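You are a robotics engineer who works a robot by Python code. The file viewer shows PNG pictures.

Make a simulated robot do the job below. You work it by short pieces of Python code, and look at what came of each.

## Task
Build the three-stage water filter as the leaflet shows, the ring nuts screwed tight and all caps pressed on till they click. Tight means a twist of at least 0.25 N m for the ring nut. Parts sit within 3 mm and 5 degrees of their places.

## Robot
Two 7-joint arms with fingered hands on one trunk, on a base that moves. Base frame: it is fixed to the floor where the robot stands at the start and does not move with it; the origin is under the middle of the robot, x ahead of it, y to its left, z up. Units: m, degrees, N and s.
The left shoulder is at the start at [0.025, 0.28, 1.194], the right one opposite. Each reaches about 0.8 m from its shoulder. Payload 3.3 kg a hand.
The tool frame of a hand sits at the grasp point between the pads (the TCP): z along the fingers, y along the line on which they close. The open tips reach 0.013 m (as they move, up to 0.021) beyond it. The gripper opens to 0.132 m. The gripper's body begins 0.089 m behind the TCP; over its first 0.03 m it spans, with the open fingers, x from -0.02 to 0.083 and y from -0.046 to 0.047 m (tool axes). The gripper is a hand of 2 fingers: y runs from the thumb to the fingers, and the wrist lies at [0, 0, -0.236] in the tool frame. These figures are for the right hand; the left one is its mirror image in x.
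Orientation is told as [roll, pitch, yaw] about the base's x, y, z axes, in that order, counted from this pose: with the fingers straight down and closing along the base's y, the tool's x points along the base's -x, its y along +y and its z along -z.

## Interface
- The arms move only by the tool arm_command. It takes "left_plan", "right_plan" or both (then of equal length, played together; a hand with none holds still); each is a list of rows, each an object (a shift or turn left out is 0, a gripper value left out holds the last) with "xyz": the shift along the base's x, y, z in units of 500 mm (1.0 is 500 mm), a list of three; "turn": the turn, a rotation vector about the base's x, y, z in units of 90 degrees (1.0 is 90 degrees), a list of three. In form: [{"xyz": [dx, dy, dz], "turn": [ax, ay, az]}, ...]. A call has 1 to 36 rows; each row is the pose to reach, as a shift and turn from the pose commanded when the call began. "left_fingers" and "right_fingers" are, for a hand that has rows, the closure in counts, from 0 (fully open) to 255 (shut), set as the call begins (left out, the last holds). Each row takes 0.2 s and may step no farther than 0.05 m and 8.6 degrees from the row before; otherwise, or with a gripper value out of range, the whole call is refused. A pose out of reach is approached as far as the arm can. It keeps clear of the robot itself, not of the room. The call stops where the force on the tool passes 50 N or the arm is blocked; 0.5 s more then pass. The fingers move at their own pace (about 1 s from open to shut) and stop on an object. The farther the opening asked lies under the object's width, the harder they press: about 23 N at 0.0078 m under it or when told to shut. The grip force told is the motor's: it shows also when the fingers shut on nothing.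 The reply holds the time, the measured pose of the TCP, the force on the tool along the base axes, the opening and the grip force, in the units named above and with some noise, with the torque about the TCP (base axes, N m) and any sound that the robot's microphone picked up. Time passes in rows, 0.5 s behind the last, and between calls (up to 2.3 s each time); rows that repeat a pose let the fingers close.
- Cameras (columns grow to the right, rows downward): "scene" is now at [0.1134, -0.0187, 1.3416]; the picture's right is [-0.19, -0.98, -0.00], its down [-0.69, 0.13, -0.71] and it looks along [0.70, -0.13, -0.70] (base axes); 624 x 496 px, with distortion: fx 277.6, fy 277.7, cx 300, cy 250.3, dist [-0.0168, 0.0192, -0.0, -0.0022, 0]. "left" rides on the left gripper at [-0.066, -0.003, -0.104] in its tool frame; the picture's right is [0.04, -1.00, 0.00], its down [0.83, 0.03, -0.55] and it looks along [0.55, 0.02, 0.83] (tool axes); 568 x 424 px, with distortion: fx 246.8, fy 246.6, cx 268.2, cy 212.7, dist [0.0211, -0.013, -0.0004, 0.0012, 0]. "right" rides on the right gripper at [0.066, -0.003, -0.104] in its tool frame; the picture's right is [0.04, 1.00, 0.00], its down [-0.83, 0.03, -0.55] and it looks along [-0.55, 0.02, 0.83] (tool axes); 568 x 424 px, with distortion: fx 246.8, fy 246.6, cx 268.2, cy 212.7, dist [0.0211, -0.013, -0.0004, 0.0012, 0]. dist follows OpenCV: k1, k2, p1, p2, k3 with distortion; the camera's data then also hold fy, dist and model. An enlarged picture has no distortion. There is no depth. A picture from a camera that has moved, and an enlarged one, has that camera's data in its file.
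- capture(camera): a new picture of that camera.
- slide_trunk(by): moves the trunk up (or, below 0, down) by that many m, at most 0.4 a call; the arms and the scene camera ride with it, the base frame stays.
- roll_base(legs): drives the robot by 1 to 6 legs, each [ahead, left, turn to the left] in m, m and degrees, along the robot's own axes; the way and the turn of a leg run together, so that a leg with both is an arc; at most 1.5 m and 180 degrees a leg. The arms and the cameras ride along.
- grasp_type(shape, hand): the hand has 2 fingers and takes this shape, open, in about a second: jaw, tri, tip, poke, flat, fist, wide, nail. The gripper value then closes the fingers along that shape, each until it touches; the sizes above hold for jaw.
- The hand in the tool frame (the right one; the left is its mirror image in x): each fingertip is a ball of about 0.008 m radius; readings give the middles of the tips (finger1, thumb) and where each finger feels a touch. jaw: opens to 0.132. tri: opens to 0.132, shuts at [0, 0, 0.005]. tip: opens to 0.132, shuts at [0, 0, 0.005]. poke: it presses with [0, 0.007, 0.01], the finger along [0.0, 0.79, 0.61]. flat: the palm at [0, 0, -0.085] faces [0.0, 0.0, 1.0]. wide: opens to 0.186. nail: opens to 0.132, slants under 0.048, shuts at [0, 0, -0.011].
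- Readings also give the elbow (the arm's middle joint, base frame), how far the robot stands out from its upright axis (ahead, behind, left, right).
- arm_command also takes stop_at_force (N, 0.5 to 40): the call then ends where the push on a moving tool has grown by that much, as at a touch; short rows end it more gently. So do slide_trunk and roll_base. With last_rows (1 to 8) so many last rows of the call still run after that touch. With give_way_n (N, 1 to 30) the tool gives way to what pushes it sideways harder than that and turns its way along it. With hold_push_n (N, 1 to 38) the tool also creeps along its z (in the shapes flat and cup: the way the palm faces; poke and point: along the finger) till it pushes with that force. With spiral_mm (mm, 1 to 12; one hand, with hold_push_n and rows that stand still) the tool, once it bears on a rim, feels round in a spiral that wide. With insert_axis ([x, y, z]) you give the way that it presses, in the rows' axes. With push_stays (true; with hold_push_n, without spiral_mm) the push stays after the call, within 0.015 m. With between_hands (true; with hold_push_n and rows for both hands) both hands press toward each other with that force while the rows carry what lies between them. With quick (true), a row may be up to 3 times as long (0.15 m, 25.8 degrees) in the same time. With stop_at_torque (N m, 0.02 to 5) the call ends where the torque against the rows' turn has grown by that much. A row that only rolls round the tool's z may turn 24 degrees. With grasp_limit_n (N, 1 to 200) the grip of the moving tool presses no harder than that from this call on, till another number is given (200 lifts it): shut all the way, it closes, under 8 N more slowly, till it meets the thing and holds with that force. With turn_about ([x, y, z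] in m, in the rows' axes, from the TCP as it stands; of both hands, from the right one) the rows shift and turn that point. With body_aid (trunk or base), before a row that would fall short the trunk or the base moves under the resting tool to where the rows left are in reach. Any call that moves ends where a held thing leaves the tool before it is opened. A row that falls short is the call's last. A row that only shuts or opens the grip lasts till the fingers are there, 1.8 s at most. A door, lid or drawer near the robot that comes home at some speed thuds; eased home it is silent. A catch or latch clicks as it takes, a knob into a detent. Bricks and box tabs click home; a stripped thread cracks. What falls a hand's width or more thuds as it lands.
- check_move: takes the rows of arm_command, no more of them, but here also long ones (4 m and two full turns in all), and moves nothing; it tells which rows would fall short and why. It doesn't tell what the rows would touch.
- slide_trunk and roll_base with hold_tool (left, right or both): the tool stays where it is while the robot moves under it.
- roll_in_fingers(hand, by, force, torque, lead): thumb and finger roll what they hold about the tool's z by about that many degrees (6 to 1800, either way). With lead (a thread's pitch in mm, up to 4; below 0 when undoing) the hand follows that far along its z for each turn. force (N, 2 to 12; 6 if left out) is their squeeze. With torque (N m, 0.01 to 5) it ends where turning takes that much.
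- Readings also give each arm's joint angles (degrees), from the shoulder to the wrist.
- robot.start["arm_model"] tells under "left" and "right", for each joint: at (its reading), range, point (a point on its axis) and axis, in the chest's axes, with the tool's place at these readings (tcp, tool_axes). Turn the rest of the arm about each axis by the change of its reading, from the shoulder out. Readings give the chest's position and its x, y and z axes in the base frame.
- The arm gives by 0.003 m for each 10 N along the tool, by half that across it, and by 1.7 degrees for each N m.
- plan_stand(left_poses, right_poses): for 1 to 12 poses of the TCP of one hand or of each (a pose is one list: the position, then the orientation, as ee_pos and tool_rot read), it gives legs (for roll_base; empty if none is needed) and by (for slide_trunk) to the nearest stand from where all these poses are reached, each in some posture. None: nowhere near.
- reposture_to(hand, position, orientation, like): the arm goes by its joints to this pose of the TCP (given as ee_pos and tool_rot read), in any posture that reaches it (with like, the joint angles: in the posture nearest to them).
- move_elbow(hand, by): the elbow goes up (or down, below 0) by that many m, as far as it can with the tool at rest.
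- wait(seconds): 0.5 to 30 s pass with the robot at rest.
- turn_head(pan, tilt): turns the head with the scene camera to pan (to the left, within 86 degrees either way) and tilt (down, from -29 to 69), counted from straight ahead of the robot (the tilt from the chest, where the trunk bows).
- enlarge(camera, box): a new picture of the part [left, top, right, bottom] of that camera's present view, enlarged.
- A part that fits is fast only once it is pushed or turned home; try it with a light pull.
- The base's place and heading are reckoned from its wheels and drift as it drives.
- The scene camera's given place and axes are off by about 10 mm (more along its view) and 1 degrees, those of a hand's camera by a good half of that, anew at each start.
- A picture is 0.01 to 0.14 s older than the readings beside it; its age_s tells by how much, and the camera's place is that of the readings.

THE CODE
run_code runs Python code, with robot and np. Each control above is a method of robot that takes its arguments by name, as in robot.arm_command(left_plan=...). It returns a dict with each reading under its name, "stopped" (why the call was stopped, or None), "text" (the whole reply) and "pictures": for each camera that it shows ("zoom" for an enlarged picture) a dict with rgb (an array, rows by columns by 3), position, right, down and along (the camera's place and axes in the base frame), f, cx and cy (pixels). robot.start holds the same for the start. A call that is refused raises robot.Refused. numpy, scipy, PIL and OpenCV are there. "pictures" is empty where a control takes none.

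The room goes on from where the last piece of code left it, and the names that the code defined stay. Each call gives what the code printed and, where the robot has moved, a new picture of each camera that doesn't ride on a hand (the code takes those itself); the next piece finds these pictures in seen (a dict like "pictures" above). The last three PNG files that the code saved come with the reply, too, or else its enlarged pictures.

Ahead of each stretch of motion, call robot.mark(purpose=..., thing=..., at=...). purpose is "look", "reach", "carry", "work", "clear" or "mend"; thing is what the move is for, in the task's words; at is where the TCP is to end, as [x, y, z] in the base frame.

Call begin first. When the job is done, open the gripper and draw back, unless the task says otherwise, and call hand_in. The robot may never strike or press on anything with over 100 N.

Request:
begin()

```text
The code runs in /workdir/runs/start0.
time: 0.0
left_ee_pos: [0.425, 0.1024, 1.1419]
left_tool_rot: [0.1, 0.1, 0.0]
left_wrist_force: [-0.1, 0.4, -0.8]
left_wrist_torque: [0.02, 0.01, -0.03]
left_finger_gap: 0.1319
left_finger_force: 0.1
left_shape: jaw
left_fingertips: [[-0.0004, 0.0741, 0.005], [0.0001, -0.0746, 0.0045]]
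left_joint angles: [143.9, -9.7, -134.5, 64.1, -69.2, 68.5, -115.1]
left_elbow: [0.2154, 0.209, 1.4058]
right_ee_pos: [0.2879, -0.1924, 1.1483]
right_tool_rot: [0.0, 0.0, 0.0]
right_wrist_force: [-1.1, -0.1, -0.3]
right_wrist_torque: [0.01, 0.01, -0.01]
right_finger_gap: 0.132
right_finger_force: 0.0
right_shape: jaw
right_fingertips: [[-0.0001, 0.0737, 0.0054], [0.0004, -0.0741, 0.0048]]
right_joint angles: [148.4, 25.7, -100.7, 113.6, -83.6, 52.4, 85.9]
right_elbow: [0.1802, -0.3825, 1.4204]
trunk travel left (down, up): [-0.475, 0.286]
robot x, y, heading: [0.0024, -0.0054, -0.4]
stands out: [0.517, 0.28, 0.339, 0.443]
chest position: [0.009, -0.0009, 1.1935]
chest axes: [[0.9996, 0.0, -0.0293], [0.0, 1.0, 0.0008], [0.0293, -0.0008, 0.9996]]
head pan, tilt: [-11.0, 44.5]
at 0 s; pictures: scene
```

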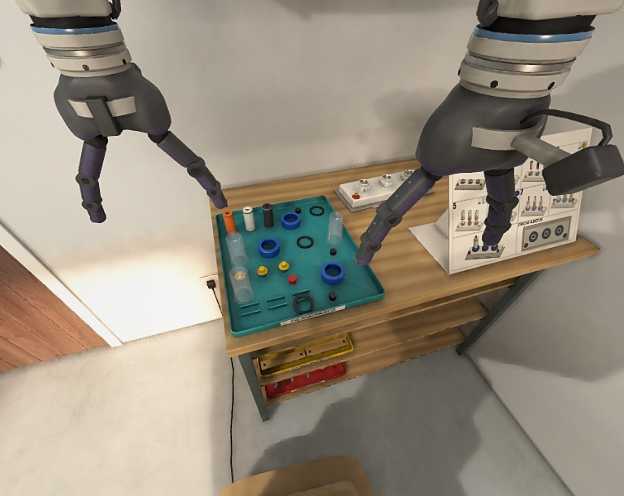

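```python
from PIL import Image
import cv2, json
def save(p,name):
    Image.fromarray(p['rgb']).save(name)
print(robot.start.keys())
print({k:v for k,v in robot.start['pictures']['scene'].items() if k!='rgb'})
r=robot.enlarge(camera='scene',box=[200,180,400,345]); save(r['pictures']['zoom'],'a.png')
r=robot.enlarge(camera='scene',box=[420,120,610,280]); save(r['pictures']['zoom'],'b.png')
r=robot.capture(camera='right'); save(r['pictures']['right'],'c.png')
print(r['text'])
print(robot.start['arm_model'])
```

```text
dict_keys(['stopped', 'text', 'time', 'left_ee_pos', 'left_tool_rot', 'left_wrist_force', 'left_wrist_torque', 'left_finger_gap', 'left_finger_force', 'left_shape', 'left_fingertips', 'left_joint angles', 'left_elbow', 'right_ee_pos', 'right_tool_rot', 'right_wrist_force', 'right_wrist_torque', 'right_finger_gap', 'right_finger_force', 'right_shape', 'right_fingertips', 'right_joint angles', 'right_elbow', 'trunk travel left (down, up)', 'robot x, y, heading', 'stands out', 'chest position', 'chest axes', 'head pan, tilt', 'pictures', 'arm_model'])
{'position': array([ 0.1134, -0.0187,  1.3416]), 'right': array([-1.900e-01, -9.818e-01, -2.000e-04]), 'down': array([-0.6907,  0.1338, -0.7107]), 'along': array([ 0.6978, -0.1349, -0.7035]), 'f': 277.6, 'cx': 300.0, 'cy': 250.3, 'fy': 277.7, 'dist': array([-0.0168,  0.0192, -0.    , -0.0022,  0.    ]), 'model': 'radial', 'age_s': 0.046}
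taken
{'left': {'at': [143.91, -9.7, -134.47, 64.12, -69.24, 68.48, -115.12], 'range': [[-66.0, 170.0], [-23.0, 147.0], [-147.0, 147.0], [2.0, 144.0], [-84.0, 84.0], [-115.0, 115.0], [-172.0, 172.0]], 'point': [[0.016, 0.2151, 0.0007], [0.016, 0.2812, 0.0006], [0.0665, 0.2665, 0.0704], [0.1983, 0.2124, 0.2188], [0.3454, 0.0769, 0.224], [0.4058, 0.1049, 0.1999], [0.4075, 0.1048, 0.1449]], 'axis': [[0.0, -1.0, 0.0008], [-0.8101, 0.0005, 0.5863], [-0.578, 0.1679, -0.7986], [0.6473, 0.6902, -0.3234], [-0.3031, -0.1562, -0.9401], [-0.4244, 0.9054, -0.0135], [-0.0311, 0.0004, 0.9995]], 'slides': [False, False, False, False, False, False, False], 'tcp': [0.4131, 0.1048, -0.0363], 'tool_axes': [[-0.9995, -0.0001, -0.0311], [-0.0001, 1.0, -0.0004], [0.0311, -0.0004, -0.9995]]}, 'right': {'at': [148.37, 25.73, -100.72, 113.6, -83.61, 52.39, 85.94], 'range': [[-66.0, 170.0], [-23.0, 147.0], [-147.0, 147.0], [2.0, 144.0], [-84.0, 84.0], [-115.0, 115.0], [-172.0, 172.0]], 'point': [[0.016, -0.2132, 0.0011], [0.016, -0.2792, 0.0011], [0.057, -0.3171, 0.0683], [0.1636, -0.3804, 0.2326], [0.212, -0.1866, 0.2429], [0.2693, -0.1906, 0.2015], [0.271, -0.1907, 0.1465]], 'axis': [[0.0, -1.0, 0.0008], [0.8532, -0.0005, -0.5216], [0.4699, -0.4334, 0.769], [-0.7962, 0.168, 0.5813], [0.5832, -0.0428, 0.8112], [0.0715, 0.9974, 0.0012], [0.0318, -0.0011, -0.9995]], 'slides': [False, False, False, False, False, False, False], 'tcp': [0.2768, -0.1909, -0.0348], 'tool_axes': [[-0.9995, 0.0007, -0.0318], [0.0007, 1.0, -0.0011], [0.0318, -0.0011, -0.9995]]}}
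at 0 s; pictures: a.png, b.png, c.png
```

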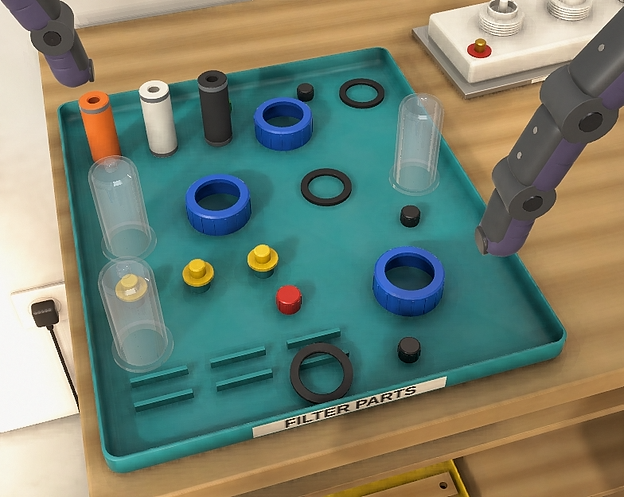

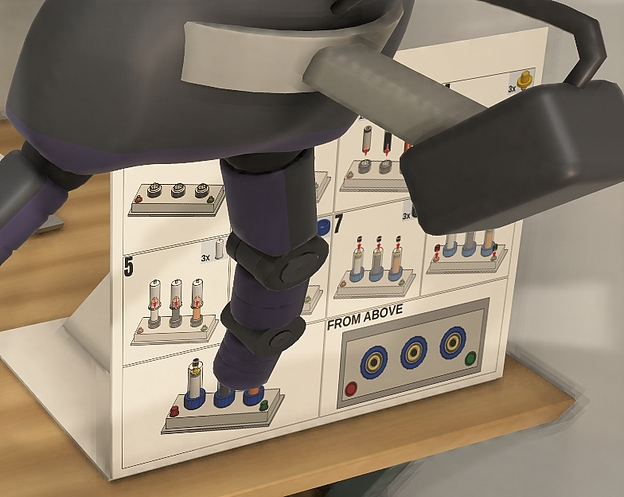

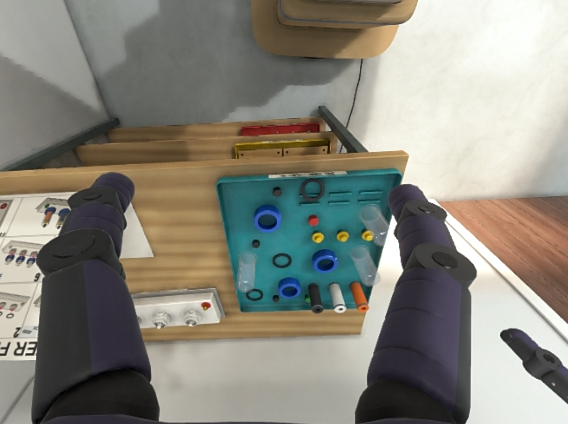

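```python
r=robot.capture(camera='left'); save(r['pictures']['left'],'a.png'); L0=r['pictures']['left']
print({k:v for k,v in L0.items() if k!='rgb'})
r=robot.capture(camera='right'); R0=r['pictures']['right']
print({k:v for k,v in R0.items() if k!='rgb'})
r=robot.enlarge(camera='right',box=[0,180,240,365]); save(r['pictures']['zoom'],'b.png')
r=robot.enlarge(camera='right',box=[200,160,410,320]); save(r['pictures']['zoom'],'c.png'); RZ0=r['pictures']['zoom']
print({k:v for k,v in RZ0.items() if k!='rgb'})
```

```text
{'position': array([0.4918, 0.0998, 1.2472]), 'right': array([-4.250e-02, -9.991e-01, -6.000e-04]), 'down': array([-0.8315,  0.0351,  0.5544]), 'along': array([-0.5539,  0.0241, -0.8323]), 'f': 246.8, 'cx': 268.2, 'cy': 212.7, 'fy': 246.6, 'dist': array([ 0.0211, -0.013 , -0.0004,  0.0012,  0.    ]), 'model': 'radial', 'age_s': 0.029}
{'position': array([ 0.2221, -0.196 ,  1.2528]), 'right': array([-0.0397,  0.9992,  0.001 ]), 'down': array([0.8331, 0.0326, 0.5523]), 'along': array([ 0.5518,  0.0228, -0.8336]), 'f': 246.8, 'cx': 268.2, 'cy': 212.7, 'fy': 246.6, 'dist': array([ 0.0211, -0.013 , -0.0004,  0.0012,  0.    ]), 'model': 'radial', 'age_s': 0.05}
{'position': array([ 0.2221, -0.196 ,  1.2528]), 'right': array([-0.0397,  0.9992,  0.001 ]), 'down': array([0.8331, 0.0326, 0.5523]), 'along': array([ 0.5518,  0.0228, -0.8336]), 'f': 651.3, 'cx': 188.1, 'cy': 138.7, 'age_s': 0.05}
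at 0 s; pictures: a.png, b.png, c.png
```

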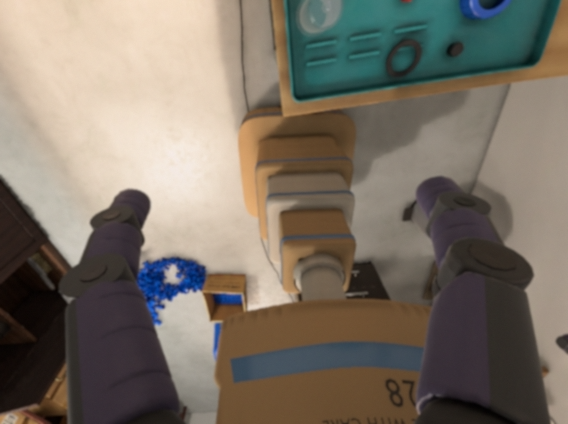

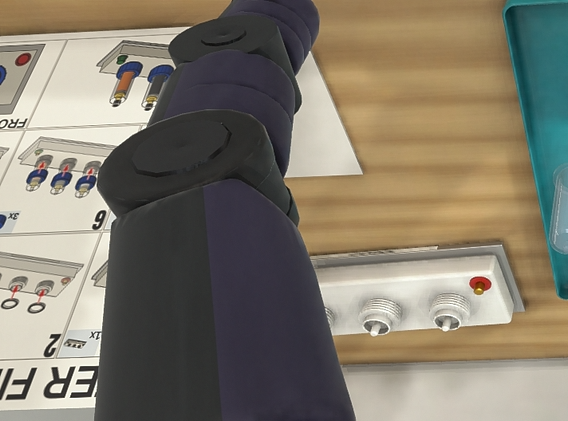

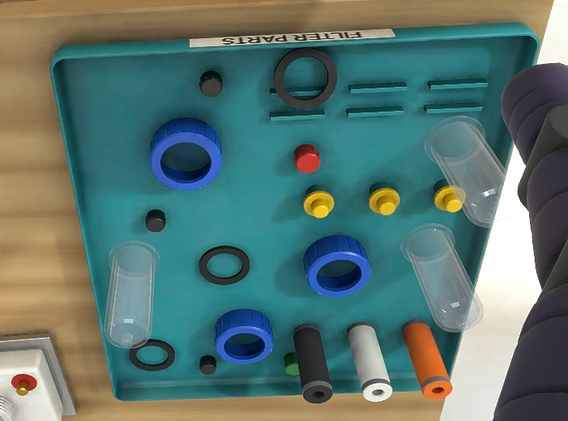

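```python
from scipy.spatial.transform import Rotation as Rot
np.set_printoptions(precision=4,suppress=True,linewidth=160)
def ray(p,u,v):
    if 'dist' in p and p.get('dist') is not None:
        K=np.array([[p['f'],0,p['cx']],[0,p.get('fy',p['f']),p['cy']],[0,0,1.]])
        x,y=cv2.undistortPoints(np.array([[[u,v]]],float),K,np.array(p['dist'],float))[0,0]
    else:
        x=(u-p['cx'])/p['f']; y=(v-p['cy'])/p['f']
    d=x*np.array(p['right'])+y*np.array(p['down'])+np.array(p['along'])
    return np.array(p['position'],float),d/np.linalg.norm(d)
def onz(p,u,v,z):
    o,d=ray(p,u,v); return o+d*(z-o[2])/d[2]
def tri(*obs):
    A=np.zeros((3,3));b=np.zeros(3);rs=[]
    for p,u,v in obs:
        o,d=ray(p,u,v);M=np.eye(3)-np.outer(d,d);A+=M;b+=M@o;rs.append((o,M))
    x=np.linalg.solve(A,b)
    return x,[round(float(np.linalg.norm(M@(x-o))),4) for o,M in rs]
def proj(p,X):
    X=np.atleast_2d(X)-p['position']
    c=np.stack([X@p['right'],X@p['down'],X@p['along']],1)
    if 'dist' in p and p.get('dist') is not None:
        K=np.array([[p['f'],0,p['cx']],[0,p.get('fy',p['f']),p['cy']],[0,0,1.]])
        return cv2.projectPoints(c,np.zeros(3),np.zeros(3),K,np.array(p['dist'],float))[0][:,0]
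    return np.stack([p['cx']+p['f']*c[:,0]/c[:,2],p['cy']+p['f']*c[:,1]/c[:,2]],1)
def zoom(cam,box,name=None):
    p=robot.enlarge(camera=cam,box=[int(round(b)) for b in box])['pictures']['zoom']
    if name: save(p,name)
    return p
SZ0=zoom('scene',[200,180,400,345])
pairs={'orange':((94,99),(436,389)),'white':((154,88),(376,391)),'black':((212,77),(316,392)),
'nutA':((283,113),(245,342)),'nutB':((218,193),(338,269)),'nutC':((408,269),(186,157)),
'gasket1':((361,92),(152,354)),'gasket2':((326,186),(224,264)),'gasket3':((321,372),(305,78)),
'capA':((305,88),(208,367)),'capB':((410,212),(155,222)),'capC':((409,345),(210,84)),'red':((289,294),(307,159)),
'y1':((198,265),(384,207)),'y2':((262,250),(318,209))}
for k,(a,b) in pairs.items():
    print(k,*tri((SZ0,*a),(RZ0,*b)))
```

```text
orange [0.7524 0.0599 0.8743] [0.0047, 0.0047]
white [0.7608 0.005  0.8724] [0.005, 0.005]
black [ 0.771  -0.0503  0.869 ] [0.006, 0.006]
nutA [ 0.7576 -0.1164  0.8245] [0.0075, 0.0075]
nutB [ 0.6493 -0.0406  0.8288] [0.0081, 0.0081]
nutC [ 0.5291 -0.1828  0.8306] [0.0086, 0.0086]
gasket1 [ 0.8169 -0.2111  0.7945] [0.0068, 0.0068]
gasket2 [ 0.67   -0.1425  0.8027] [0.0063, 0.0063]
gasket3 [ 0.4582 -0.0955  0.8166] [0.0055, 0.0055]
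capA [ 0.821  -0.15    0.8059] [0.0063, 0.0063]
capB [ 0.6137 -0.2085  0.8102] [0.0067, 0.0067]
capC [ 0.4669 -0.1669  0.8181] [0.007, 0.007]
red [ 0.5319 -0.0842  0.8208] [0.0066, 0.0066]
y1 [ 0.572  -0.0148  0.8283] [0.0051, 0.0051]
y2 [ 0.5797 -0.0691  0.8256] [0.0061, 0.0061]
at 0 s; pictures: 009_zoom.png
```

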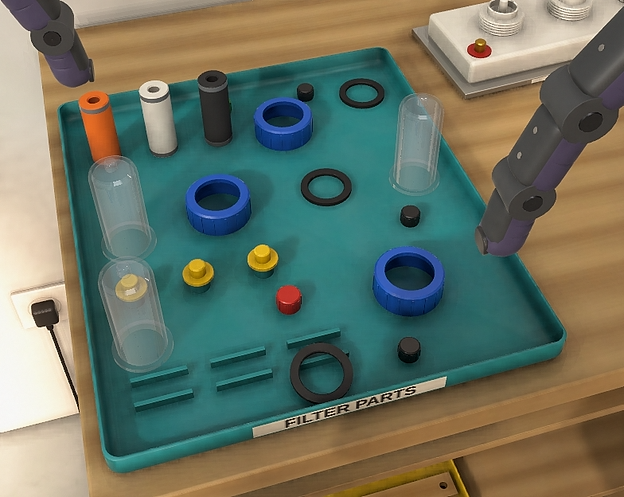

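```python
S0=robot.start['pictures']['scene']
for k,uv in {'benchFL':(227,350),'benchFR':(600,250),'benchBL':(210,192),'leafBL':(449,273),'leafBR':(576,241),'plateFL':(352,210),'plateBL':(335,189),'legFL':(266,420)}.items():
    print(k,onz(S0,*uv,0.80), onz(S0,*uv,0.0))
for k,uv in {'benchFL':(408,153),'benchBL':(361,333),'benchF':(20,175),'plateFL':(212,288),'plateBL':(224,320),'s1':(193,318),'s2':(161,320),'base':(325,58),'baseL':(395,45),'baseR':(255,45)}.items():
    print(k,onz(R0,*uv,0.80),onz(R0,*uv,0.2))
p=zoom('scene',[325,150,445,230],'a.png'); SZ1=p
p=zoom('right',[125,280,235,345],'b.png'); RZ1=p
p=zoom('scene',[440,175,590,280],'c.png')
```

```text
benchFL [0.3955 0.0781 0.8   ] [0.8121 0.221  0.    ]
benchFR [ 0.4933 -0.9407  0.8   ] [ 1.0545 -2.3025  0.    ]
benchBL [0.9974 0.133  0.8   ] [2.3032 0.357  0.    ]
leafBL [ 0.496  -0.4839  0.8   ] [ 1.0612 -1.171   0.    ]
leafBR [ 0.5366 -0.9107  0.8   ] [ 1.1618 -2.2283  0.    ]
plateFL [ 0.8015 -0.3243  0.8   ] [ 1.8178 -0.7757  0.    ]
plateBL [ 0.9326 -0.3048  0.8   ] [ 2.1427 -0.7273  0.    ]
legFL [0.2549 0.0131 0.8   ] [ 0.4639  0.0601 -0.    ]
benchFL [0.3766 0.0742 0.8   ] [0.5813 0.4323 0.2   ]
benchBL [0.9755 0.1334 0.8   ] [1.9738 0.57   0.2   ]
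benchF [ 0.4515 -0.6805  0.8   ] [ 0.7555 -1.3224  0.2   ]
plateFL [ 0.7765 -0.3284  0.8   ] [ 1.5111 -0.5037  0.2   ]
plateBL [ 0.9234 -0.304   0.8   ] [ 1.8527 -0.4471  0.2   ]
s1 [ 0.9165 -0.3979  0.8   ] [ 1.8365 -0.6653  0.2   ]
s2 [ 0.9301 -0.4971  0.8   ] [ 1.8682 -0.8961  0.2   ]
base [ 0.2315 -0.1075  0.8   ] [0.2438 0.0099 0.2   ]
baseL [ 0.2112 -0.005   0.8   ] [0.1968 0.2481 0.2   ]
baseR [ 0.219  -0.2158  0.8   ] [ 0.2148 -0.2421  0.2   ]
at 0 s; pictures: a.png, b.png, c.png
```

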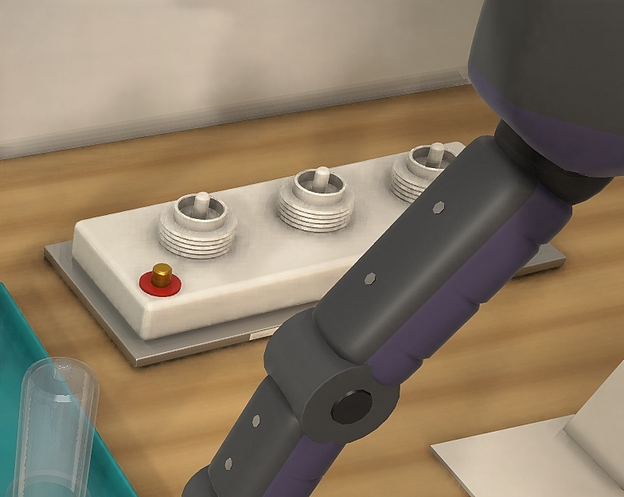

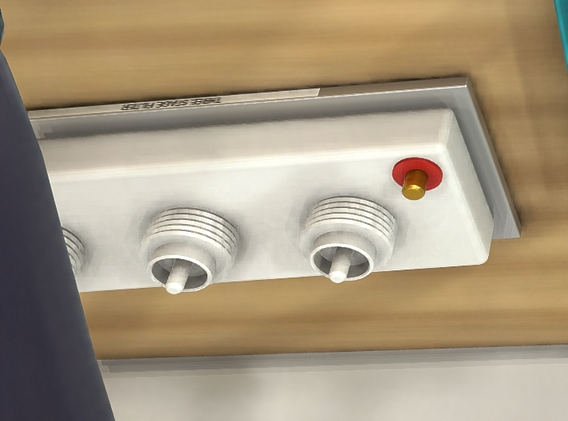

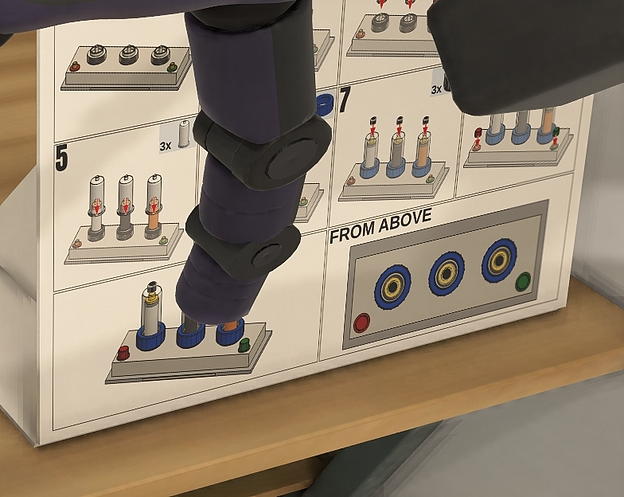

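```python
def ps(left=None,right=None):
    kw={}
    if left: kw['left_poses']=left
    if right: kw['right_poses']=right
    try:
        r=robot.plan_stand(**kw); return r['text']
    except robot.Refused as e: return 'REF '+str(e)
print(ps(right=[[0.86,-0.47,0.86,0,0,0]]))
print(ps(right=[[0.86,-0.47,0.97,0,0,0]]))
print(ps(right=[[0.86,-0.38,0.86,0,0,0],[0.87,-0.56,0.86,0,0,0],[0.87,-0.56,1.05,0,0,0]]))
print(ps(right=[[0.86,-0.47,0.86,0,-30,0]]))
print(ps(right=[[0.86,-0.47,0.86,0,-60,0]]))
print(ps(right=[[0.8,-0.2,0.81,0,0,0]]))
print(ps(right=[[0.66,-0.14,0.81,0,0,0]]))
print(ps(left=[[0.66,-0.14,0.81,0,0,0]]))
r=robot.check_move(right_plan=[{'xyz':[0.37/0.5,0.05/.5,-0.33/.5]}]);print(r['text'])
```

```text
legs: [[0.15, -0.3, 0.0], [0.0, 0.0, 60.0]]
by: -0.1
legs: [[0.15, -0.3, 0.0], [0.0, 0.0, 60.0]]
by: 0.0
legs: [[0.225, -0.45, 0.0], [0.0, 0.0, 60.0]]
by: 0.0
legs: [[0.15, -0.15, 0.0], [0.0, 0.0, 30.0]]
by: -0.1
legs: [[0.15, -0.075, 0.0], [0.0, 0.0, 15.0]]
by: -0.1
legs: [[0.15, 0.0, 0.0], [0.0, 0.0, 60.0]]
by: 0.0
legs: [[0.15, 0.0, 0.0], [0.0, 0.0, 15.0]]
by: -0.1
legs: [[0.15, -0.15, 0.0], [0.0, 0.0, -30.0]]
by: 0.0
right hand would fall short: row 1 (row 1: joint 3 at its end (1 is at the shoulder); short by 0.169 m and 0.0 degrees; no clear posture reaches the last pose from here; it does with the base 0.2 m ahead and 0.0 to the left; with body_aid the robot looks for a place from which the rows are in reach)
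right fingertips at the last pose, as now bent (base frame): [[0.658, -0.068, 0.814], [0.658, -0.216, 0.814]]
at 0 s; pictures: scene
```

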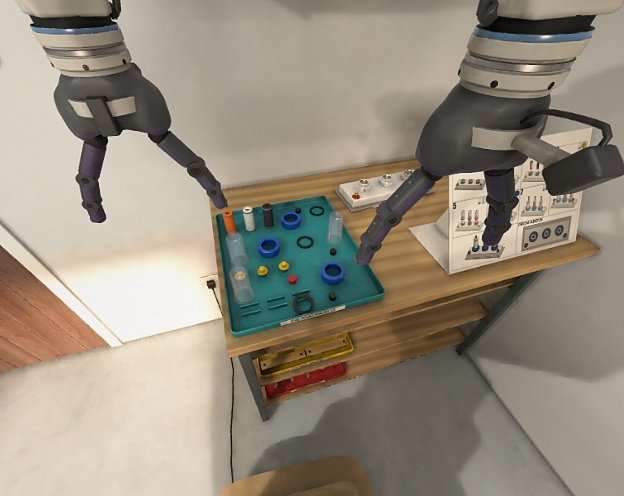

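```python
SZ2=zoom('scene',[200,300,500,496],'a.png')
RZ2=zoom('right',[200,0,440,180],'b.png')
LZ2=zoom('left',[180,70,460,330],'c.png')
```

```text
at 0 s; pictures: a.png, b.png, c.png
```

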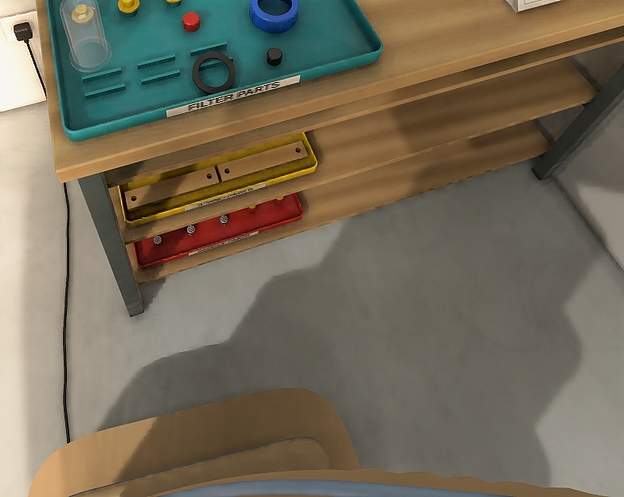

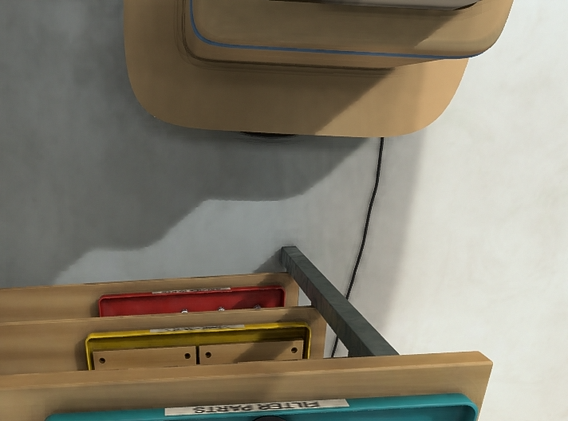

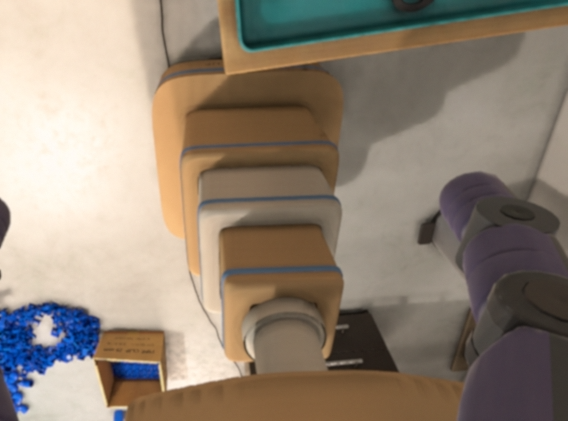

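```python
print('leg',tri((SZ2,131,316),(RZ2,283,247)), onz(SZ2,131,316,0), onz(RZ2,283,247,0))
print('legR',onz(SZ2,540,180,0))
print('low shelf',tri((SZ2,137,283),(RZ2,283,273)))
print('mid shelf',tri((SZ2,124,241),(RZ2,310,306)))
print('bench corner',tri((SZ2,56,172),(RZ2,492,361),(LZ2,222,66)))
print('red tray R',tri((SZ2,303,212),(RZ2,98,298)))
for z in (0.15,0.2,0.25,0.3):
    print(z,'base',[onz(RZ2,*uv,z)[:2] for uv in [(300,137),(420,133),(455,105),(468,60),(160,120),(130,85),(122,10)]])
    print(z,'baseL',[onz(LZ2,*uv,z)[:2] for uv in [(250,72),(165,80),(153,105),(335,82),(344,110),(165,225)]])
    print(z,'baseS',[onz(SZ2,*uv,z)[:2] for uv in [(200,405),(70,443),(35,480),(300,388),(345,425)]])
AM=robot.start['arm_model']
def fk(side,q):
    m=AM[side]; R=np.eye(3); t=np.zeros(3); pts=[];axs=[]
    for i in range(7):
        a=np.array(m['axis'][i]);a=a/np.linalg.norm(a);p=np.array(m['point'][i])
        pts.append(R@p+t);axs.append(R@a)
        Ri=Rot.from_rotvec(a*np.radians(q[i]-m['at'][i])).as_matrix()
        ti=p-Ri@p
        t=R@ti+t; R=R@Ri
    T=np.array(m['tool_axes']).T
    return R@np.array(m['tcp'])+t, R@T, np.array(pts), np.array(axs)
for s in ('left','right'):
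    p,Rm,pts,axs=fk(s,[0]*7); print(s,p,'\n',Rm,'\n',pts,'\n',axs)
```

```text
leg (array([ 0.4537,  0.0655, -0.0181]), [0.0139, 0.0139]) [0.4611 0.0719 0.    ] [0.4387 0.0539 0.    ]
legR [ 0.56   -0.9188  0.    ]
low shelf (array([0.4705, 0.0408, 0.1301]), [0.011, 0.011])
mid shelf (array([0.4698, 0.0437, 0.3515]), [0.0108, 0.0108])
bench corner (array([0.3935, 0.0825, 0.785 ]), [0.0051, 0.0094, 0.0046])
red tray R (array([ 0.5059, -0.2916,  0.22  ]), [0.0121, 0.0121])
0.15 base [array([0.247, 0.026]), array([0.2339, 0.2179]), array([0.1948, 0.2623]), array([0.138 , 0.2641]), array([ 0.233 , -0.2003]), array([ 0.1894, -0.2484]), array([ 0.1003, -0.2608])]
0.15 baseL [array([ 0.2514, -0.0164]), array([0.2409, 0.206 ]), array([0.1772, 0.2446]), array([ 0.2169, -0.2405]), array([ 0.1416, -0.2756]), array([-0.2108,  0.2479])]
0.15 baseS [array([ 0.2716, -0.0378]), array([0.2634, 0.1748]), array([0.2291, 0.2288]), array([ 0.262 , -0.2073]), array([ 0.2013, -0.2643])]
0.2 base [array([0.2459, 0.016 ]), array([0.2334, 0.1991]), array([0.196 , 0.2415]), array([0.1418, 0.2433]), array([ 0.2325, -0.2001]), array([ 0.1909, -0.246 ]), array([ 0.1058, -0.2578])]
0.2 baseL [array([ 0.2624, -0.0111]), array([0.2523, 0.2012]), array([0.1915, 0.238 ]), array([ 0.2294, -0.225 ]), array([ 0.1575, -0.2585]), array([-0.1788,  0.2411])]
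0.2 baseS [array([ 0.2649, -0.037 ]), array([0.2571, 0.1667]), array([0.2243, 0.2185]), array([ 0.2558, -0.1994]), array([ 0.1976, -0.254 ])]
0.25 base [array([0.2447, 0.0059]), array([0.2328, 0.1803]), array([0.1973, 0.2208]), array([0.1456, 0.2224]), array([ 0.232, -0.2  ]), array([ 0.1924, -0.2436]), array([ 0.1114, -0.2549])]
0.25 baseL [array([ 0.2733, -0.0058]), array([0.2637, 0.1963]), array([0.2059, 0.2314]), array([ 0.2419, -0.2095]), array([ 0.1735, -0.2414]), array([-0.1468,  0.2344])]
0.25 baseS [array([ 0.2583, -0.0362]), array([0.2508, 0.1586]), array([0.2194, 0.2081]), array([ 0.2496, -0.1915]), array([ 0.1939, -0.2437])]
0.3 base [array([ 0.2436, -0.0042]), array([0.2323, 0.1616]), array([0.1985, 0.2   ]), array([0.1494, 0.2016]), array([ 0.2315, -0.1998]), array([ 0.1938, -0.2412]), array([ 0.1169, -0.2519])]
0.3 baseL [array([ 0.2843, -0.0005]), array([0.2752, 0.1915]), array([0.2202, 0.2248]), array([ 0.2545, -0.194 ]), array([ 0.1894, -0.2243]), array([-0.1148,  0.2276])]
0.3 baseS [array([ 0.2516, -0.0354]), array([0.2445, 0.1504]), array([0.2145, 0.1977]), array([ 0.2433, -0.1836]), array([ 0.1902, -0.2334])]
left [ 0.0186  0.2806 -0.7956] 
 [[ 0.      1.      0.0032]
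 [ 1.     -0.     -0.0007]
 [-0.0007  0.0032 -1.    ]] 
 [[ 0.016   0.2151  0.0007]
 [ 0.016   0.2812  0.0007]
 [ 0.0163  0.2811 -0.0867]
 [ 0.0452  0.2809 -0.2904]
 [ 0.0175  0.2808 -0.4885]
 [ 0.0177  0.2807 -0.5593]
 [ 0.0179  0.2807 -0.6144]] 
 [[ 0.     -1.      0.0008]
 [ 1.      0.      0.0034]
 [-0.0033  0.0008  1.    ]
 [ 0.0001 -1.      0.0009]
 [ 1.      0.0001  0.0033]
 [-0.     -1.      0.0007]
 [-0.0032  0.0007  1.    ]]
right [ 0.0187 -0.2798 -0.7953] 
 [[-0.      1.      0.0032]
 [ 1.      0.0001 -0.0006]
 [-0.0006  0.0032 -1.    ]] 
 [[ 0.016  -0.2132  0.0011]
 [ 0.016  -0.2792  0.0012]
 [ 0.0163 -0.2793 -0.0862]
 [ 0.0453 -0.2794 -0.2899]
 [ 0.0176 -0.2795 -0.488 ]
 [ 0.0179 -0.2796 -0.5588]
 [ 0.0181 -0.2796 -0.6139]] 
 [[ 0.     -1.      0.0008]
 [-1.     -0.0001 -0.0033]
 [ 0.0033 -0.0007 -1.    ]
 [-0.     -1.      0.0006]
 [-1.     -0.     -0.0032]
 [ 0.     -1.      0.0006]
 [ 0.0032 -0.0006 -1.    ]]
at 0 s; pictures: none, as the robot has not moved
```

```python
th=np.radians(5.9); U=np.array([np.cos(th),np.sin(th),0]); V=np.array([-np.sin(th),np.cos(th),0]); O=np.array([0.39,0.078,0])
def uv(p): p=np.array(list(p)+[0]*(3-len(p)))-O; return np.array([p@U,p@V,p[2]])
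def xy(u,v,z=0): return O+u*U+v*V+np.array([0,0,z])
br=onz(S0,576,241,0.80); print('leaf BR',uv(br),'BL',uv(onz(S0,449,273,0.8)))
o,d=ray(S0,592,127); t=((br-o)@V)/(d@V); print('leaf TR',uv(o+t*d))
print('leaf foot',uv(onz(S0,408,228,0.8)))
for k,(a,b) in {'s1':((202,196),(338,277)),'s2':((322,171),(174,288)),'red':((161,268),(413,192)),'plateFL':((135,362),(467,79)),'plateBL':((45,247),(521,234))}.items():
    x,e=tri((SZ1,*a),(RZ1,*b)); print(k,x,e,uv(x))
from scipy.optimize import least_squares
LIM=np.array(AM['right']['range'])
def Rtool(roll,pitch,yaw):
    return Rot.from_euler('xyz',[roll,pitch,yaw],degrees=True).as_matrix()@np.diag([-1,1,-1.])
def ik(side,p,Rm,q0,w=0.0,iters=60):
    q=np.array(q0,float)
    for it in range(iters):
        pp,RR,pts,axs=fk(side,q)
        e=np.r_[p-pp,0.3*Rot.from_matrix(Rm@RR.T).as_rotvec()]
        if np.linalg.norm(e)<2e-4: return q,True
        J=np.vstack([np.cross(axs,pp-pts).T,0.3*axs.T])
        dq=np.degrees(J.T@np.linalg.solve(J@J.T+1e-4*np.eye(6),e))
        m=np.abs(dq).max()
        if m>15: dq*=15/m
        q=np.clip(q+dq,LIM[:,0],LIM[:,1])
    return q,False
# map of hand-down reach about the right shoulder, best joint margin
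rng=np.random.default_rng(0)
def best(p,Rm,n=10):
    out=[]
    for i in range(n):
        q0=rng.uniform(LIM[:,0]*0.8+LIM[:,1]*0.2,LIM[:,1]*0.8+LIM[:,0]*0.2) if i else AM['right']['at']
        q,ok=ik('right',p,Rm,q0,iters=35)
        if ok: out.append((np.minimum(q-LIM[:,0],LIM[:,1]-q)[:6].min(),q))
    return sorted(out,key=lambda a:-a[0])
import time;t0=time.time()
for az in (30,0,-30,-60,-90):
  for dz in (-0.45,-0.3,-0.15):
    p=np.array([0.016+0.45*np.cos(np.radians(az)),-0.28+0.45*np.sin(np.radians(az)),dz])
    o=best(p,Rtool(0,0,az),8)
    print(az,dz,[(round(m),np.round(q).astype(int).tolist()) for m,q in o[:2]])
print(time.time()-t0)
```

```text
leaf BR [ 0.0442 -0.9985  0.8   ] BL [ 0.0477 -0.5698  0.8   ]
leaf TR [ 0.1972 -0.9985  1.0623]
leaf foot [ 0.2355 -0.5676  0.8   ]
s1 [ 0.8919 -0.3915  0.8452] [0.0053, 0.0053] [ 0.451  -0.5186  0.8452]
s2 [ 0.9231 -0.4915  0.8351] [0.0055, 0.0055] [ 0.4718 -0.6212  0.8351]
red [ 0.8402 -0.3484  0.8277] [0.0058, 0.0058] [ 0.404  -0.4704  0.8277]
plateFL [ 0.794  -0.3216  0.7902] [0.0068, 0.0068] [ 0.3607 -0.439   0.7902]
plateBL [ 0.9282 -0.2997  0.7937] [0.0063, 0.0063] [ 0.4965 -0.4311  0.7937]
30 -0.45 [(13, [75, -10, -105, 46, -71, -2, 28]), (10, [85, -13, -131, 57, -53, 17, 48])]
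30 -0.3 [(15, [108, -8, -122, 76, -60, 26, 55]), (9, [101, -5, -109, 71, -75, 17, 46])]
30 -0.15 [(15, [128, -8, -120, 71, -69, 46, 49]), (6, [124, -8, -113, 68, -78, 42, 43])]
0 -0.45 [(16, [86, 16, -131, 57, -51, 18, 49]), (8, [88, -15, 138, 60, 46, 21, 126])]
0 -0.3 [(20, [107, 22, -127, 74, -64, 24, 52])]
0 -0.15 [(6, [125, 17, -130, 68, -78, 42, 43]), (0, [122, 18, -124, 64, -84, 38, 39])]
-30 -0.45 [(17, [72, 48, -97, 49, -67, 4, 33]), (16, [85, 46, -131, 58, -50, 19, 50])]
-30 -0.3 [(14, [112, 52, -132, 72, -70, 20, 49])]
-30 -0.15 [(5, [140, 13, 142, 81, 27, 56, 106]), (0, [133, 41, -145, 64, -84, 38, 39])]
-60 -0.45 [(17, [41, 74, -62, 49, -67, 3, 32]), (16, [40, 73, -60, 48, -68, 3, 31])]
-60 -0.3 [(15, [-39, 132, -42, 84, 0, 38, 90]), (1, [-65, 143, -66, 77, 55, 28, 122])]
-60 -0.15 [(7, [-17, 140, -39, 80, -32, 56, 71]), (3, [-15, 124, -9, 66, -81, 40, 41])]
-90 -0.45 [(23, [48, 98, -124, 66, -17, 29, 77]), (23, [49, 98, -124, 66, -17, 29, 77])]
-90 -0.3 []
-90 -0.15 [(10, [160, 47, 69, 74, 61, 50, 126])]
2.173706293106079
at 0 s; pictures: none, as the robot has not moved
```

```python
st=robot.start
P0=np.array(st['right_ee_pos'])
def ext(h):
    h=np.radians(h); return 0.18*abs(np.cos(h))+0.16*abs(np.sin(h))+0.09
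parts={'g2':(0.256,-0.248,.80),'g1':(0.395,-0.331,.80),'g3':(0.05,-0.18,.80),'or':(0.358,-0.055,.86),'b1':(0.11,-0.05,.87),'b3':(0.245,-0.34,.87),'nC':(0.112,-0.274,.81),'cC':(0.05,-0.25,.80),'gr':(0.40,-0.15,.80)}
dest={'s1':(0.445,-0.52,.84),'s3':(0.45,-0.71,.84),'pg':(0.405,-0.765,.83)}
def cand(h,vs,dz,yaw):
    uc=0.075-0.03-ext(h); hr=np.radians(h)
    f=np.array([np.cos(hr),np.sin(hr)]); l=np.array([-np.sin(hr),np.cos(hr)])
    vc=vs-(0.025*f-0.28*l)[1]; c=np.array([uc,vc])
    def T(p,up=0): d=np.array(p[:2])-c; return np.array([d@f,d@l,p[2]+up-dz])
    return c,T
def test(h,vs,dz,yaw,seq):
    c,T=cand(h,vs,dz,yaw); rows=[];names=[]
    for k in seq:
        p={**parts,**dest}[k]; hi=1.0-p[2]
        for up,nm in ((hi,'^'),(0,'_'),(hi,'^')):
            rows.append({'xyz':((T(p,up)-P0)/0.5).tolist(),'turn':[0,0,yaw/90]}); names.append(k+nm)
    try: t=robot.check_move(right_plan=rows)['text']
    except robot.Refused as e: t=str(e)
    return c,t.split('\n')[0],names
for h in (60,75,90):
  for dz in (0.0,0.1):
    c,t,names=test(h,-0.47,dz,-h,['g2','s3','or','pg'])
    print(h,dz,c,t)
```

```text
60 0.0 [-0.2736 -0.3517] right hand would fall short: row 4, 5, 6, 7, 8, 9, 10, 11, 12 (row 4: joint 3, 5 at its end (1 is at the shoulder); short by 0.427 m and 0.0 degrees; another posture of the arm reaches the last pose; with body_aid the robot looks for a place from which the rows are in reach)
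60 0.1 [-0.2736 -0.3517] right hand would fall short: row 4, 5, 6, 7, 8, 9, 10, 11, 12 (row 4: joint 3, 5 at its end (1 is at the shoulder); short by 0.365 m and 0.0 degrees; another posture of the arm reaches the last pose; with body_aid the robot looks for a place from which the rows are in reach)
75 0.0 [-0.2461 -0.4217] right hand would fall short: row 4, 5, 6, 7, 8, 9, 10, 11, 12 (row 4: joint 3, 5 at its end (1 is at the shoulder); short by 0.491 m and 0.0 degrees; another posture of the arm reaches the last pose; with body_aid the robot looks for a place from which the rows are in reach)
75 0.1 [-0.2461 -0.4217] right hand would fall short: row 4, 5, 6, 7, 8, 9, 10, 11, 12 (row 4: joint 3, 5 at its end (1 is at the shoulder); short by 0.448 m and 0.0 degrees; another posture of the arm reaches the last pose; with body_aid the robot looks for a place from which the rows are in reach)
90 0.0 [-0.205 -0.495] right hand would fall short: row 1, 2, 3, 4, 5, 6, 7, 9, 10, 11, 12 (row 1: joint 3, 5 at its end (1 is at the shoulder); short by 0.055 m and 16.0 degrees; another posture of the arm reaches the last pose; with body_aid the robot looks for a place from which the rows are in reach)
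90 0.1 [-0.205 -0.495] right hand would fall short: row 4, 5, 6, 7, 10, 11, 12 (row 4: joint 3, 5 at its end (1 is at the shoulder); short by 0.504 m and 0.0 degrees; another posture of the arm reaches the last pose; with body_aid the robot looks for a place from which the rows are in reach)
at 0 s; pictures: scene
```

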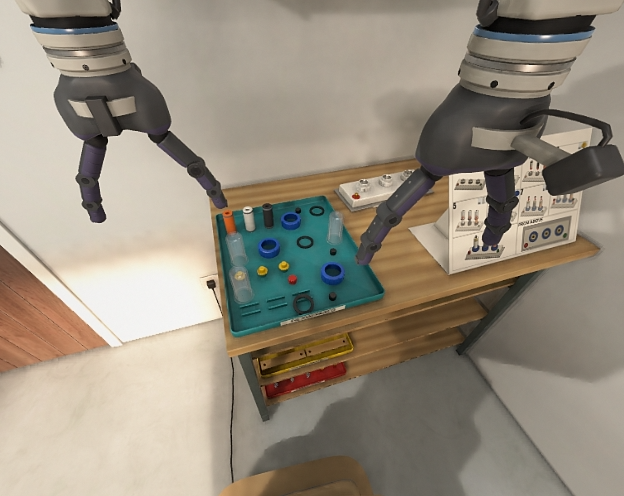

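```python
Rb=zoom('right',[0,180,240,365]); Sc=zoom('scene',[440,175,590,280])
a,e=tri((Rb,22,122),(Sc,334,237)); print('F',uv(a),e)
b,e=tri((Rb,23,58),(Sc,362,323)); print('red',uv(b),e)
for uvp in [(0,408),(95,403)]:
    o,d=ray(Rb,*uvp); print([uv(o+d*(z-o[2])/d[2]) for z in (1.0,1.03,1.06,1.09)])
o,d=ray(S0,592,127); print([uv(o+d*(z-o[2])/d[2]) for z in (1.0,1.03,1.06,1.09)])
print('wall',uv(onz(S0,467,353,0)),uv(onz(S0,548,468,0)))
Sd=zoom('scene',[520,110,624,200],'a.png')
# all postures for a hand-down pose
def sols(p,yaw=0,n=60):
    Rm=Rtool(0,0,yaw); out=[]
    L=LIM.copy()
    for i in range(n):
        q0=rng.uniform(LIM[:,0],LIM[:,1]); q0[6]=rng.uniform(-90,90)
        q,ok=ik('right',p,Rm,q0,iters=30)
        if ok: out.append(q)
    return out
def leafclear(q,c,h,zs):
    pp,RR,pts,axs=fk('right',q); hr=np.radians(h)
    f=np.array([np.cos(hr),np.sin(hr)]); l=np.array([-np.sin(hr),np.cos(hr)])
    W=np.array([[*(c+x[0]*f+x[1]*l),x[2]+zs] for x in pts[1:]])
    S=np.vstack([np.linspace(W[i],W[i+1],12) for i in range(5)])
    q_=np.stack([np.full(len(S),0.2),np.clip(S[:,1],-1.0,-0.57),np.clip(S[:,2],0.8,1.065)],1)
    return np.linalg.norm(S-q_,axis=1).min(),W[2]
for h,vs,dz in ((90,-0.47,0.0),(90,-0.47,0.12),(75,-0.5,0.05)):
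    c,T=cand(h,vs,dz,0)
    for k in ('pg','s3'):
        p=T(dest[k])-np.array([0.009,0,1.1935])
        print(h,vs,dz,k,p)
        ss=sols(p,-h,80); ss.sort(key=lambda q:(q[1]>90,q[2]))
        for q in ss[::max(1,len(ss)//10)]:
            cl,el=leafclear(q,c,h,1.1935+dz); print('   ',np.round(q).astype(int),round(cl,3),el)
```

```text
F [ 0.0044 -0.6396  0.9755] [0.0064, 0.0064]
red [-0.0191 -0.6626  0.9329] [0.0058, 0.0058]
[array([ 0.2937, -0.8422,  1.    ]), array([ 0.2357, -0.7725,  1.03  ]), array([ 0.1777, -0.7029,  1.06  ]), array([ 0.1197, -0.6332,  1.09  ])]
[array([ 0.2908, -0.7526,  1.    ]), array([ 0.2331, -0.6935,  1.03  ]), array([ 0.1754, -0.6345,  1.06  ]), array([ 0.1178, -0.5755,  1.09  ])]
[array([ 0.3048, -1.2061,  1.    ]), array([ 0.253 , -1.1062,  1.03  ]), array([ 0.2012, -1.0062,  1.06  ]), array([ 0.1494, -0.9062,  1.09  ])]
wall [ 0.0667 -1.0522 -0.    ] [-0.3917 -1.0264  0.    ]
90 -0.47 0.0 pg [-0.279  -0.61   -0.3635]
    [106 107  81  64  81  -1 100] 0.124 [ 0.3453 -0.5857  1.1675]
    [103 106  86  65  80   1  99] 0.126 [ 0.3456 -0.586   1.1713]
    [101 106  89  65  79   2  98] 0.127 [ 0.3457 -0.5862  1.1736]
    [ 66 111 147  73  59  18  85] 0.152 [ 0.3401 -0.5981  1.2223]
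90 -0.47 0.0 s3 [-0.224  -0.655  -0.3535]
    [ -58   82 -117   63   84   -2  110] 0.135 [ 0.3587 -0.5427  1.1699]
    [ -62   82 -112   63   83   -1  109] 0.137 [ 0.3589 -0.5429  1.1724]
    [ -66   82 -106   64   82    0  109] 0.138 [ 0.359  -0.5429  1.1749]
    [ -66   82 -106   64   82    0  109] 0.138 [ 0.359  -0.5429  1.1749]
    [  51  131 -146   82   -4   32   55] 0.18 [ 0.3044 -0.6339  1.2876]
    [  65  140 -130   79  -36   28   36] 0.171 [ 0.2772 -0.6772  1.2665]
    [  68  142 -127   78  -42   27   32] 0.169 [ 0.2729 -0.6839  1.2593]
    [  69  142 -127   77  -43   26   31] 0.168 [ 0.2719 -0.6856  1.2571]
    [  80  146 -115   72  -62   17   19] 0.15 [ 0.2595 -0.7037  1.2232]
    [118  98  69  63  83   0 109] 0.137 [ 0.3589 -0.5428  1.1729]
    [108  98  81  64  81   2 108] 0.14 [ 0.3593 -0.5431  1.1783]
    [ 85  98 110  67  76   7 105] 0.145 [ 0.3594 -0.5444  1.1905]
    [ 80  98 116  67  75   8 104] 0.147 [ 0.3593 -0.5448  1.1935]
90 -0.47 0.12 pg [-0.279  -0.61   -0.4835]
    [ -41   56 -142   35   73  -20  126] 0.165 [ 0.307  -0.6106  1.196 ]
    [-63  62 -81  49  56  11  99] 0.197 [ 0.3187 -0.6202  1.238 ]
    [-66  28  74  38 -70 -10 -23] 0.143 [ 0.2341 -0.6987  1.2062]
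    [ -23   29  131   54   47  -90 -172] 0.045 [ 0.2333 -0.59    1.0956]
    [ -22   22  137   63   -2  -93 -130] 0.014 [ 0.2029 -0.5948  1.0788]
    [ -26   22  143   58  -35  -92 -102] 0.023 [ 0.2015 -0.6125  1.0876]
    [139 124  37  35  73 -21 126] 0.165 [ 0.3071 -0.6104  1.1957]
    [132 120  62  40  69  -6 115] 0.18 [ 0.3128 -0.6134  1.2115]
    [112 118 109  51  52  14  94] 0.196 [ 0.3193 -0.6232  1.2457]
    [104 119 127  55  43  20  85] 0.193 [ 0.3185 -0.6304  1.2597]
    [ 96 122 147  59  31  24  74] 0.189 [ 0.3141 -0.6417  1.2745]
90 -0.47 0.12 s3 [-0.224  -0.655  -0.4735]
    [ -32   65 -146   38   73  -13  129] 0.184 [ 0.3306 -0.5719  1.2086]
    [ -40   68 -123   44   67   -1  120] 0.197 [ 0.3356 -0.574   1.2239]
    [-60  71 -82  52  54  14 104] 0.217 [ 0.341  -0.5806  1.2505]
    [-57  34  90  34 -76 -30 -25] 0.141 [ 0.2611 -0.6677  1.1919]
    [ -19   34  120   52   54  -91 -169] 0.068 [ 0.2563 -0.5657  1.1027]
    [ -18   26  126   64    2  -95 -124] 0.027 [ 0.2225 -0.573   1.0806]
    [ -20   26  132   62  -20  -95 -106] 0.028 [ 0.2217 -0.5802  1.0831]
    [-31  29 136  47 -63 -86 -66] 0.06 [ 0.2333 -0.6224  1.1153]
    [  97  137 -143   56  -45   20   20] 0.211 [ 0.2854 -0.6756  1.266 ]
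    [ 107  141 -126   47  -62    6    2] 0.185 [ 0.2735 -0.6782  1.2355]
    [149 116  33  38  73 -14 130] 0.183 [ 0.3301 -0.572   1.2073]
    [147 114  40  40  72 -10 127] 0.187 [ 0.3319 -0.5725  1.2121]
    [134 110  71  47  63   5 114] 0.204 [ 0.3382 -0.5756  1.2332]
75 -0.5 0.05 pg [-0.1431 -0.71   -0.4135]
    [ -32   86 -118   55   63   14  104] 0.162 [ 0.2979 -0.6168  1.2148]
    [-62  87 -84  57  60  17 100] 0.167 [ 0.2977 -0.619   1.2219]
    [ -14   33  115   69   -2 -105 -124] 0.001 [ 0.1849 -0.6192  1.0241]
    [ -21   42  138   49  -73 -104  -67] 0.007 [ 0.207  -0.6511  1.0627]
    [  74  122 -139   66  -32   29   31] 0.172 [ 0.2396 -0.7095  1.2615]
    [ 107  131 -111   46  -77   -3   -8] 0.119 [ 0.2147 -0.7251  1.1835]
    [ 159  138  -42   50  -72 -104  -68] 0.007 [ 0.2068 -0.65    1.0615]
    [167  96  35  52  68   9 108] 0.154 [ 0.2974 -0.6146  1.2042]
    [167  96  35  53  68   9 108] 0.154 [ 0.2974 -0.6146  1.2043]
    [143  94  67  56  63  14 103] 0.163 [ 0.2978 -0.6173  1.2162]
    [ 88  93 130  59  56  19  97] 0.171 [ 0.2973 -0.621   1.228 ]
75 -0.5 0.05 s3 [-0.0783 -0.7393 -0.4035]
    [170  84  62  60  44  28  96] 0.187 [ 0.3068 -0.5962  1.2508]
    [170  84  62  60  44  28  96] 0.187 [ 0.3068 -0.5962  1.2507]
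    [-66  60  68  37 -80  -7  -6] 0.129 [ 0.2552 -0.682   1.1836]
    [ -11   47   88   48   68 -103 -171] 0.031 [ 0.2439 -0.6009  1.0705]
    [  -8   39  115   64  -31 -105  -94] 0.003 [ 0.2154 -0.6008  1.0401]
    [  40  106 -134   67    4   35   66] 0.206 [ 0.2895 -0.6346  1.2787]
    [  50  109 -134   67   -9   35   57] 0.204 [ 0.2825 -0.6486  1.2776]
    [   3   97 -126   62   38   30   92] 0.192 [ 0.3052 -0.6005  1.2573]
    [ 109  120 -117   41  -77    1   -1] 0.137 [ 0.2556 -0.6845  1.1927]
    [ -29   94 -104   58   49   26  101] 0.183 [ 0.308  -0.5924  1.2433]
    [157 130 -54  38 -79 -96 -48] 0.043 [ 0.236  -0.6474  1.0931]
at 0 s; pictures: a.png
```

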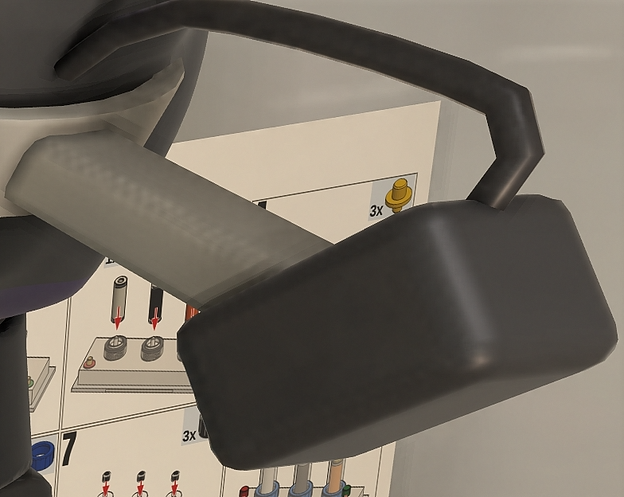

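```python
import re
def test2(h,vs,dz,yaw,seq,hi=0.97):
    c,T=cand(h,vs,dz,yaw); rows=[]
    for k in seq:
        p={**parts,**dest}[k]
        for up in (hi-p[2],0,hi-p[2]):
            rows.append({'xyz':((T(p,up)-P0)/0.5).tolist(),'turn':[0,0,yaw/90]})
    try: t=robot.check_move(right_plan=rows)['text']
    except robot.Refused as e: t=str(e)
    t=t.split('\n')[0]
    return t.replace('right hand would fall short: ','').replace('(1 is at the shoulder)','').split('; another')[0].split('; no clear')[0][:140]
t0=time.time()
for h in (70,80,90):
  for vs in (-0.47,):
    for dz in (0.05,0.1,0.15,0.2):
      for yaw in (-h,):
        print(h,vs,dz,yaw,test2(h,vs,dz,yaw,['g2','s3','g1','pg','or']))
print(time.time()-t0)
```

```text
70 -0.47 0.05 -70 row 4, 5, 6, 7, 9, 10, 11, 12, 13, 14, 15 (row 4: joint 3, 5 at its end ; short by 0.437 m and 0.0 degrees
70 -0.47 0.1 -70 row 4, 5, 6, 7, 10, 11, 12, 13, 14, 15 (row 4: joint 3, 5 at its end ; short by 0.407 m and 0.0 degrees
70 -0.47 0.15 -70 row 5, 6, 11, 12, 13, 14, 15 (row 5: joint 3 at its end ; short by 0.083 m and 0.0 degrees
70 -0.47 0.2 -70 row 4, 5, 6, 11, 12, 13, 14, 15 (row 4: joint 3 at its end ; short by 0.007 m and 0.0 degrees; the last pose is in reach with the trunk move
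80 -0.47 0.05 -80 row 4, 5, 6, 7, 8, 13, 14, 15 (row 4: joint 3, 5 at its end ; short by 0.478 m and 0.0 degrees
80 -0.47 0.1 -80 row 4, 5, 6, 7, 8, 13, 14, 15 (row 4: joint 3, 5 at its end ; short by 0.451 m and 0.0 degrees
80 -0.47 0.15 -80 row 5, 11, 14, 15 (row 5: joint 3 at its end ; short by 0.022 m and 0.0 degrees
80 -0.47 0.2 -80 row 5, 6, 11, 12, 13, 14, 15 (row 5: joint 3 at its end ; short by 0.074 m and 0.0 degrees
90 -0.47 0.05 -90 row 1, 3, 4, 5, 6, 7, 8, 9, 10, 11, 12, 13 (row 1: joint 3, 5 at its end ; short by 0.032 m and 8.0 degrees
90 -0.47 0.1 -90 row 4, 5, 6, 7, 8, 14, 15 (row 4: joint 5 at its end ; short by 0.486 m and 0.0 degrees
90 -0.47 0.15 -90 row 14 (row 14: joint 3 at its end ; short by 0.013 m and 0.0 degrees
90 -0.47 0.2 -90 row 5, 11, 14, 15 (row 5: joint 3 at its end ; short by 0.019 m and 0.0 degrees
28.524291515350342
at 0 s; pictures: scene
```

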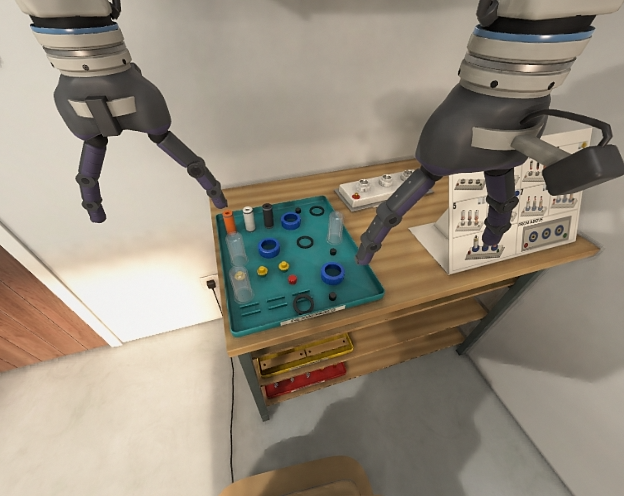

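```python
for vs in (-0.45,):
  for dz in (0.13,0.16):
    print(vs,dz,'A',test2(90,vs,dz,-90,['g2','s1','g3','s3','g1','s3']))
    print(vs,dz,'B',test2(90,vs,dz,-90,['or','s3','gr','pg']))
    print(vs,dz,'C',test2(90,vs,dz,-90,['b3','s1','cC','s3','nC'],hi=1.02))
  for dz in (0.2,0.24):
    print(vs,dz,'C',test2(90,vs,dz,-90,['b3','s1','b1','s3','nC'],hi=1.03))
```

```text
-0.45 0.13 A row 16 goes too far
-0.45 0.13 B every row is in reach
-0.45 0.13 C row 15 goes too far
-0.45 0.16 A row 16 goes too far
-0.45 0.16 B row 11 (row 11: joint 3 at its end ; short by 0.004 m and 0.0 degrees
-0.45 0.16 C row 15 goes too far
-0.45 0.2 C row 14 goes too far
-0.45 0.24 C row 13 goes too far
at 0 s; pictures: scene
```

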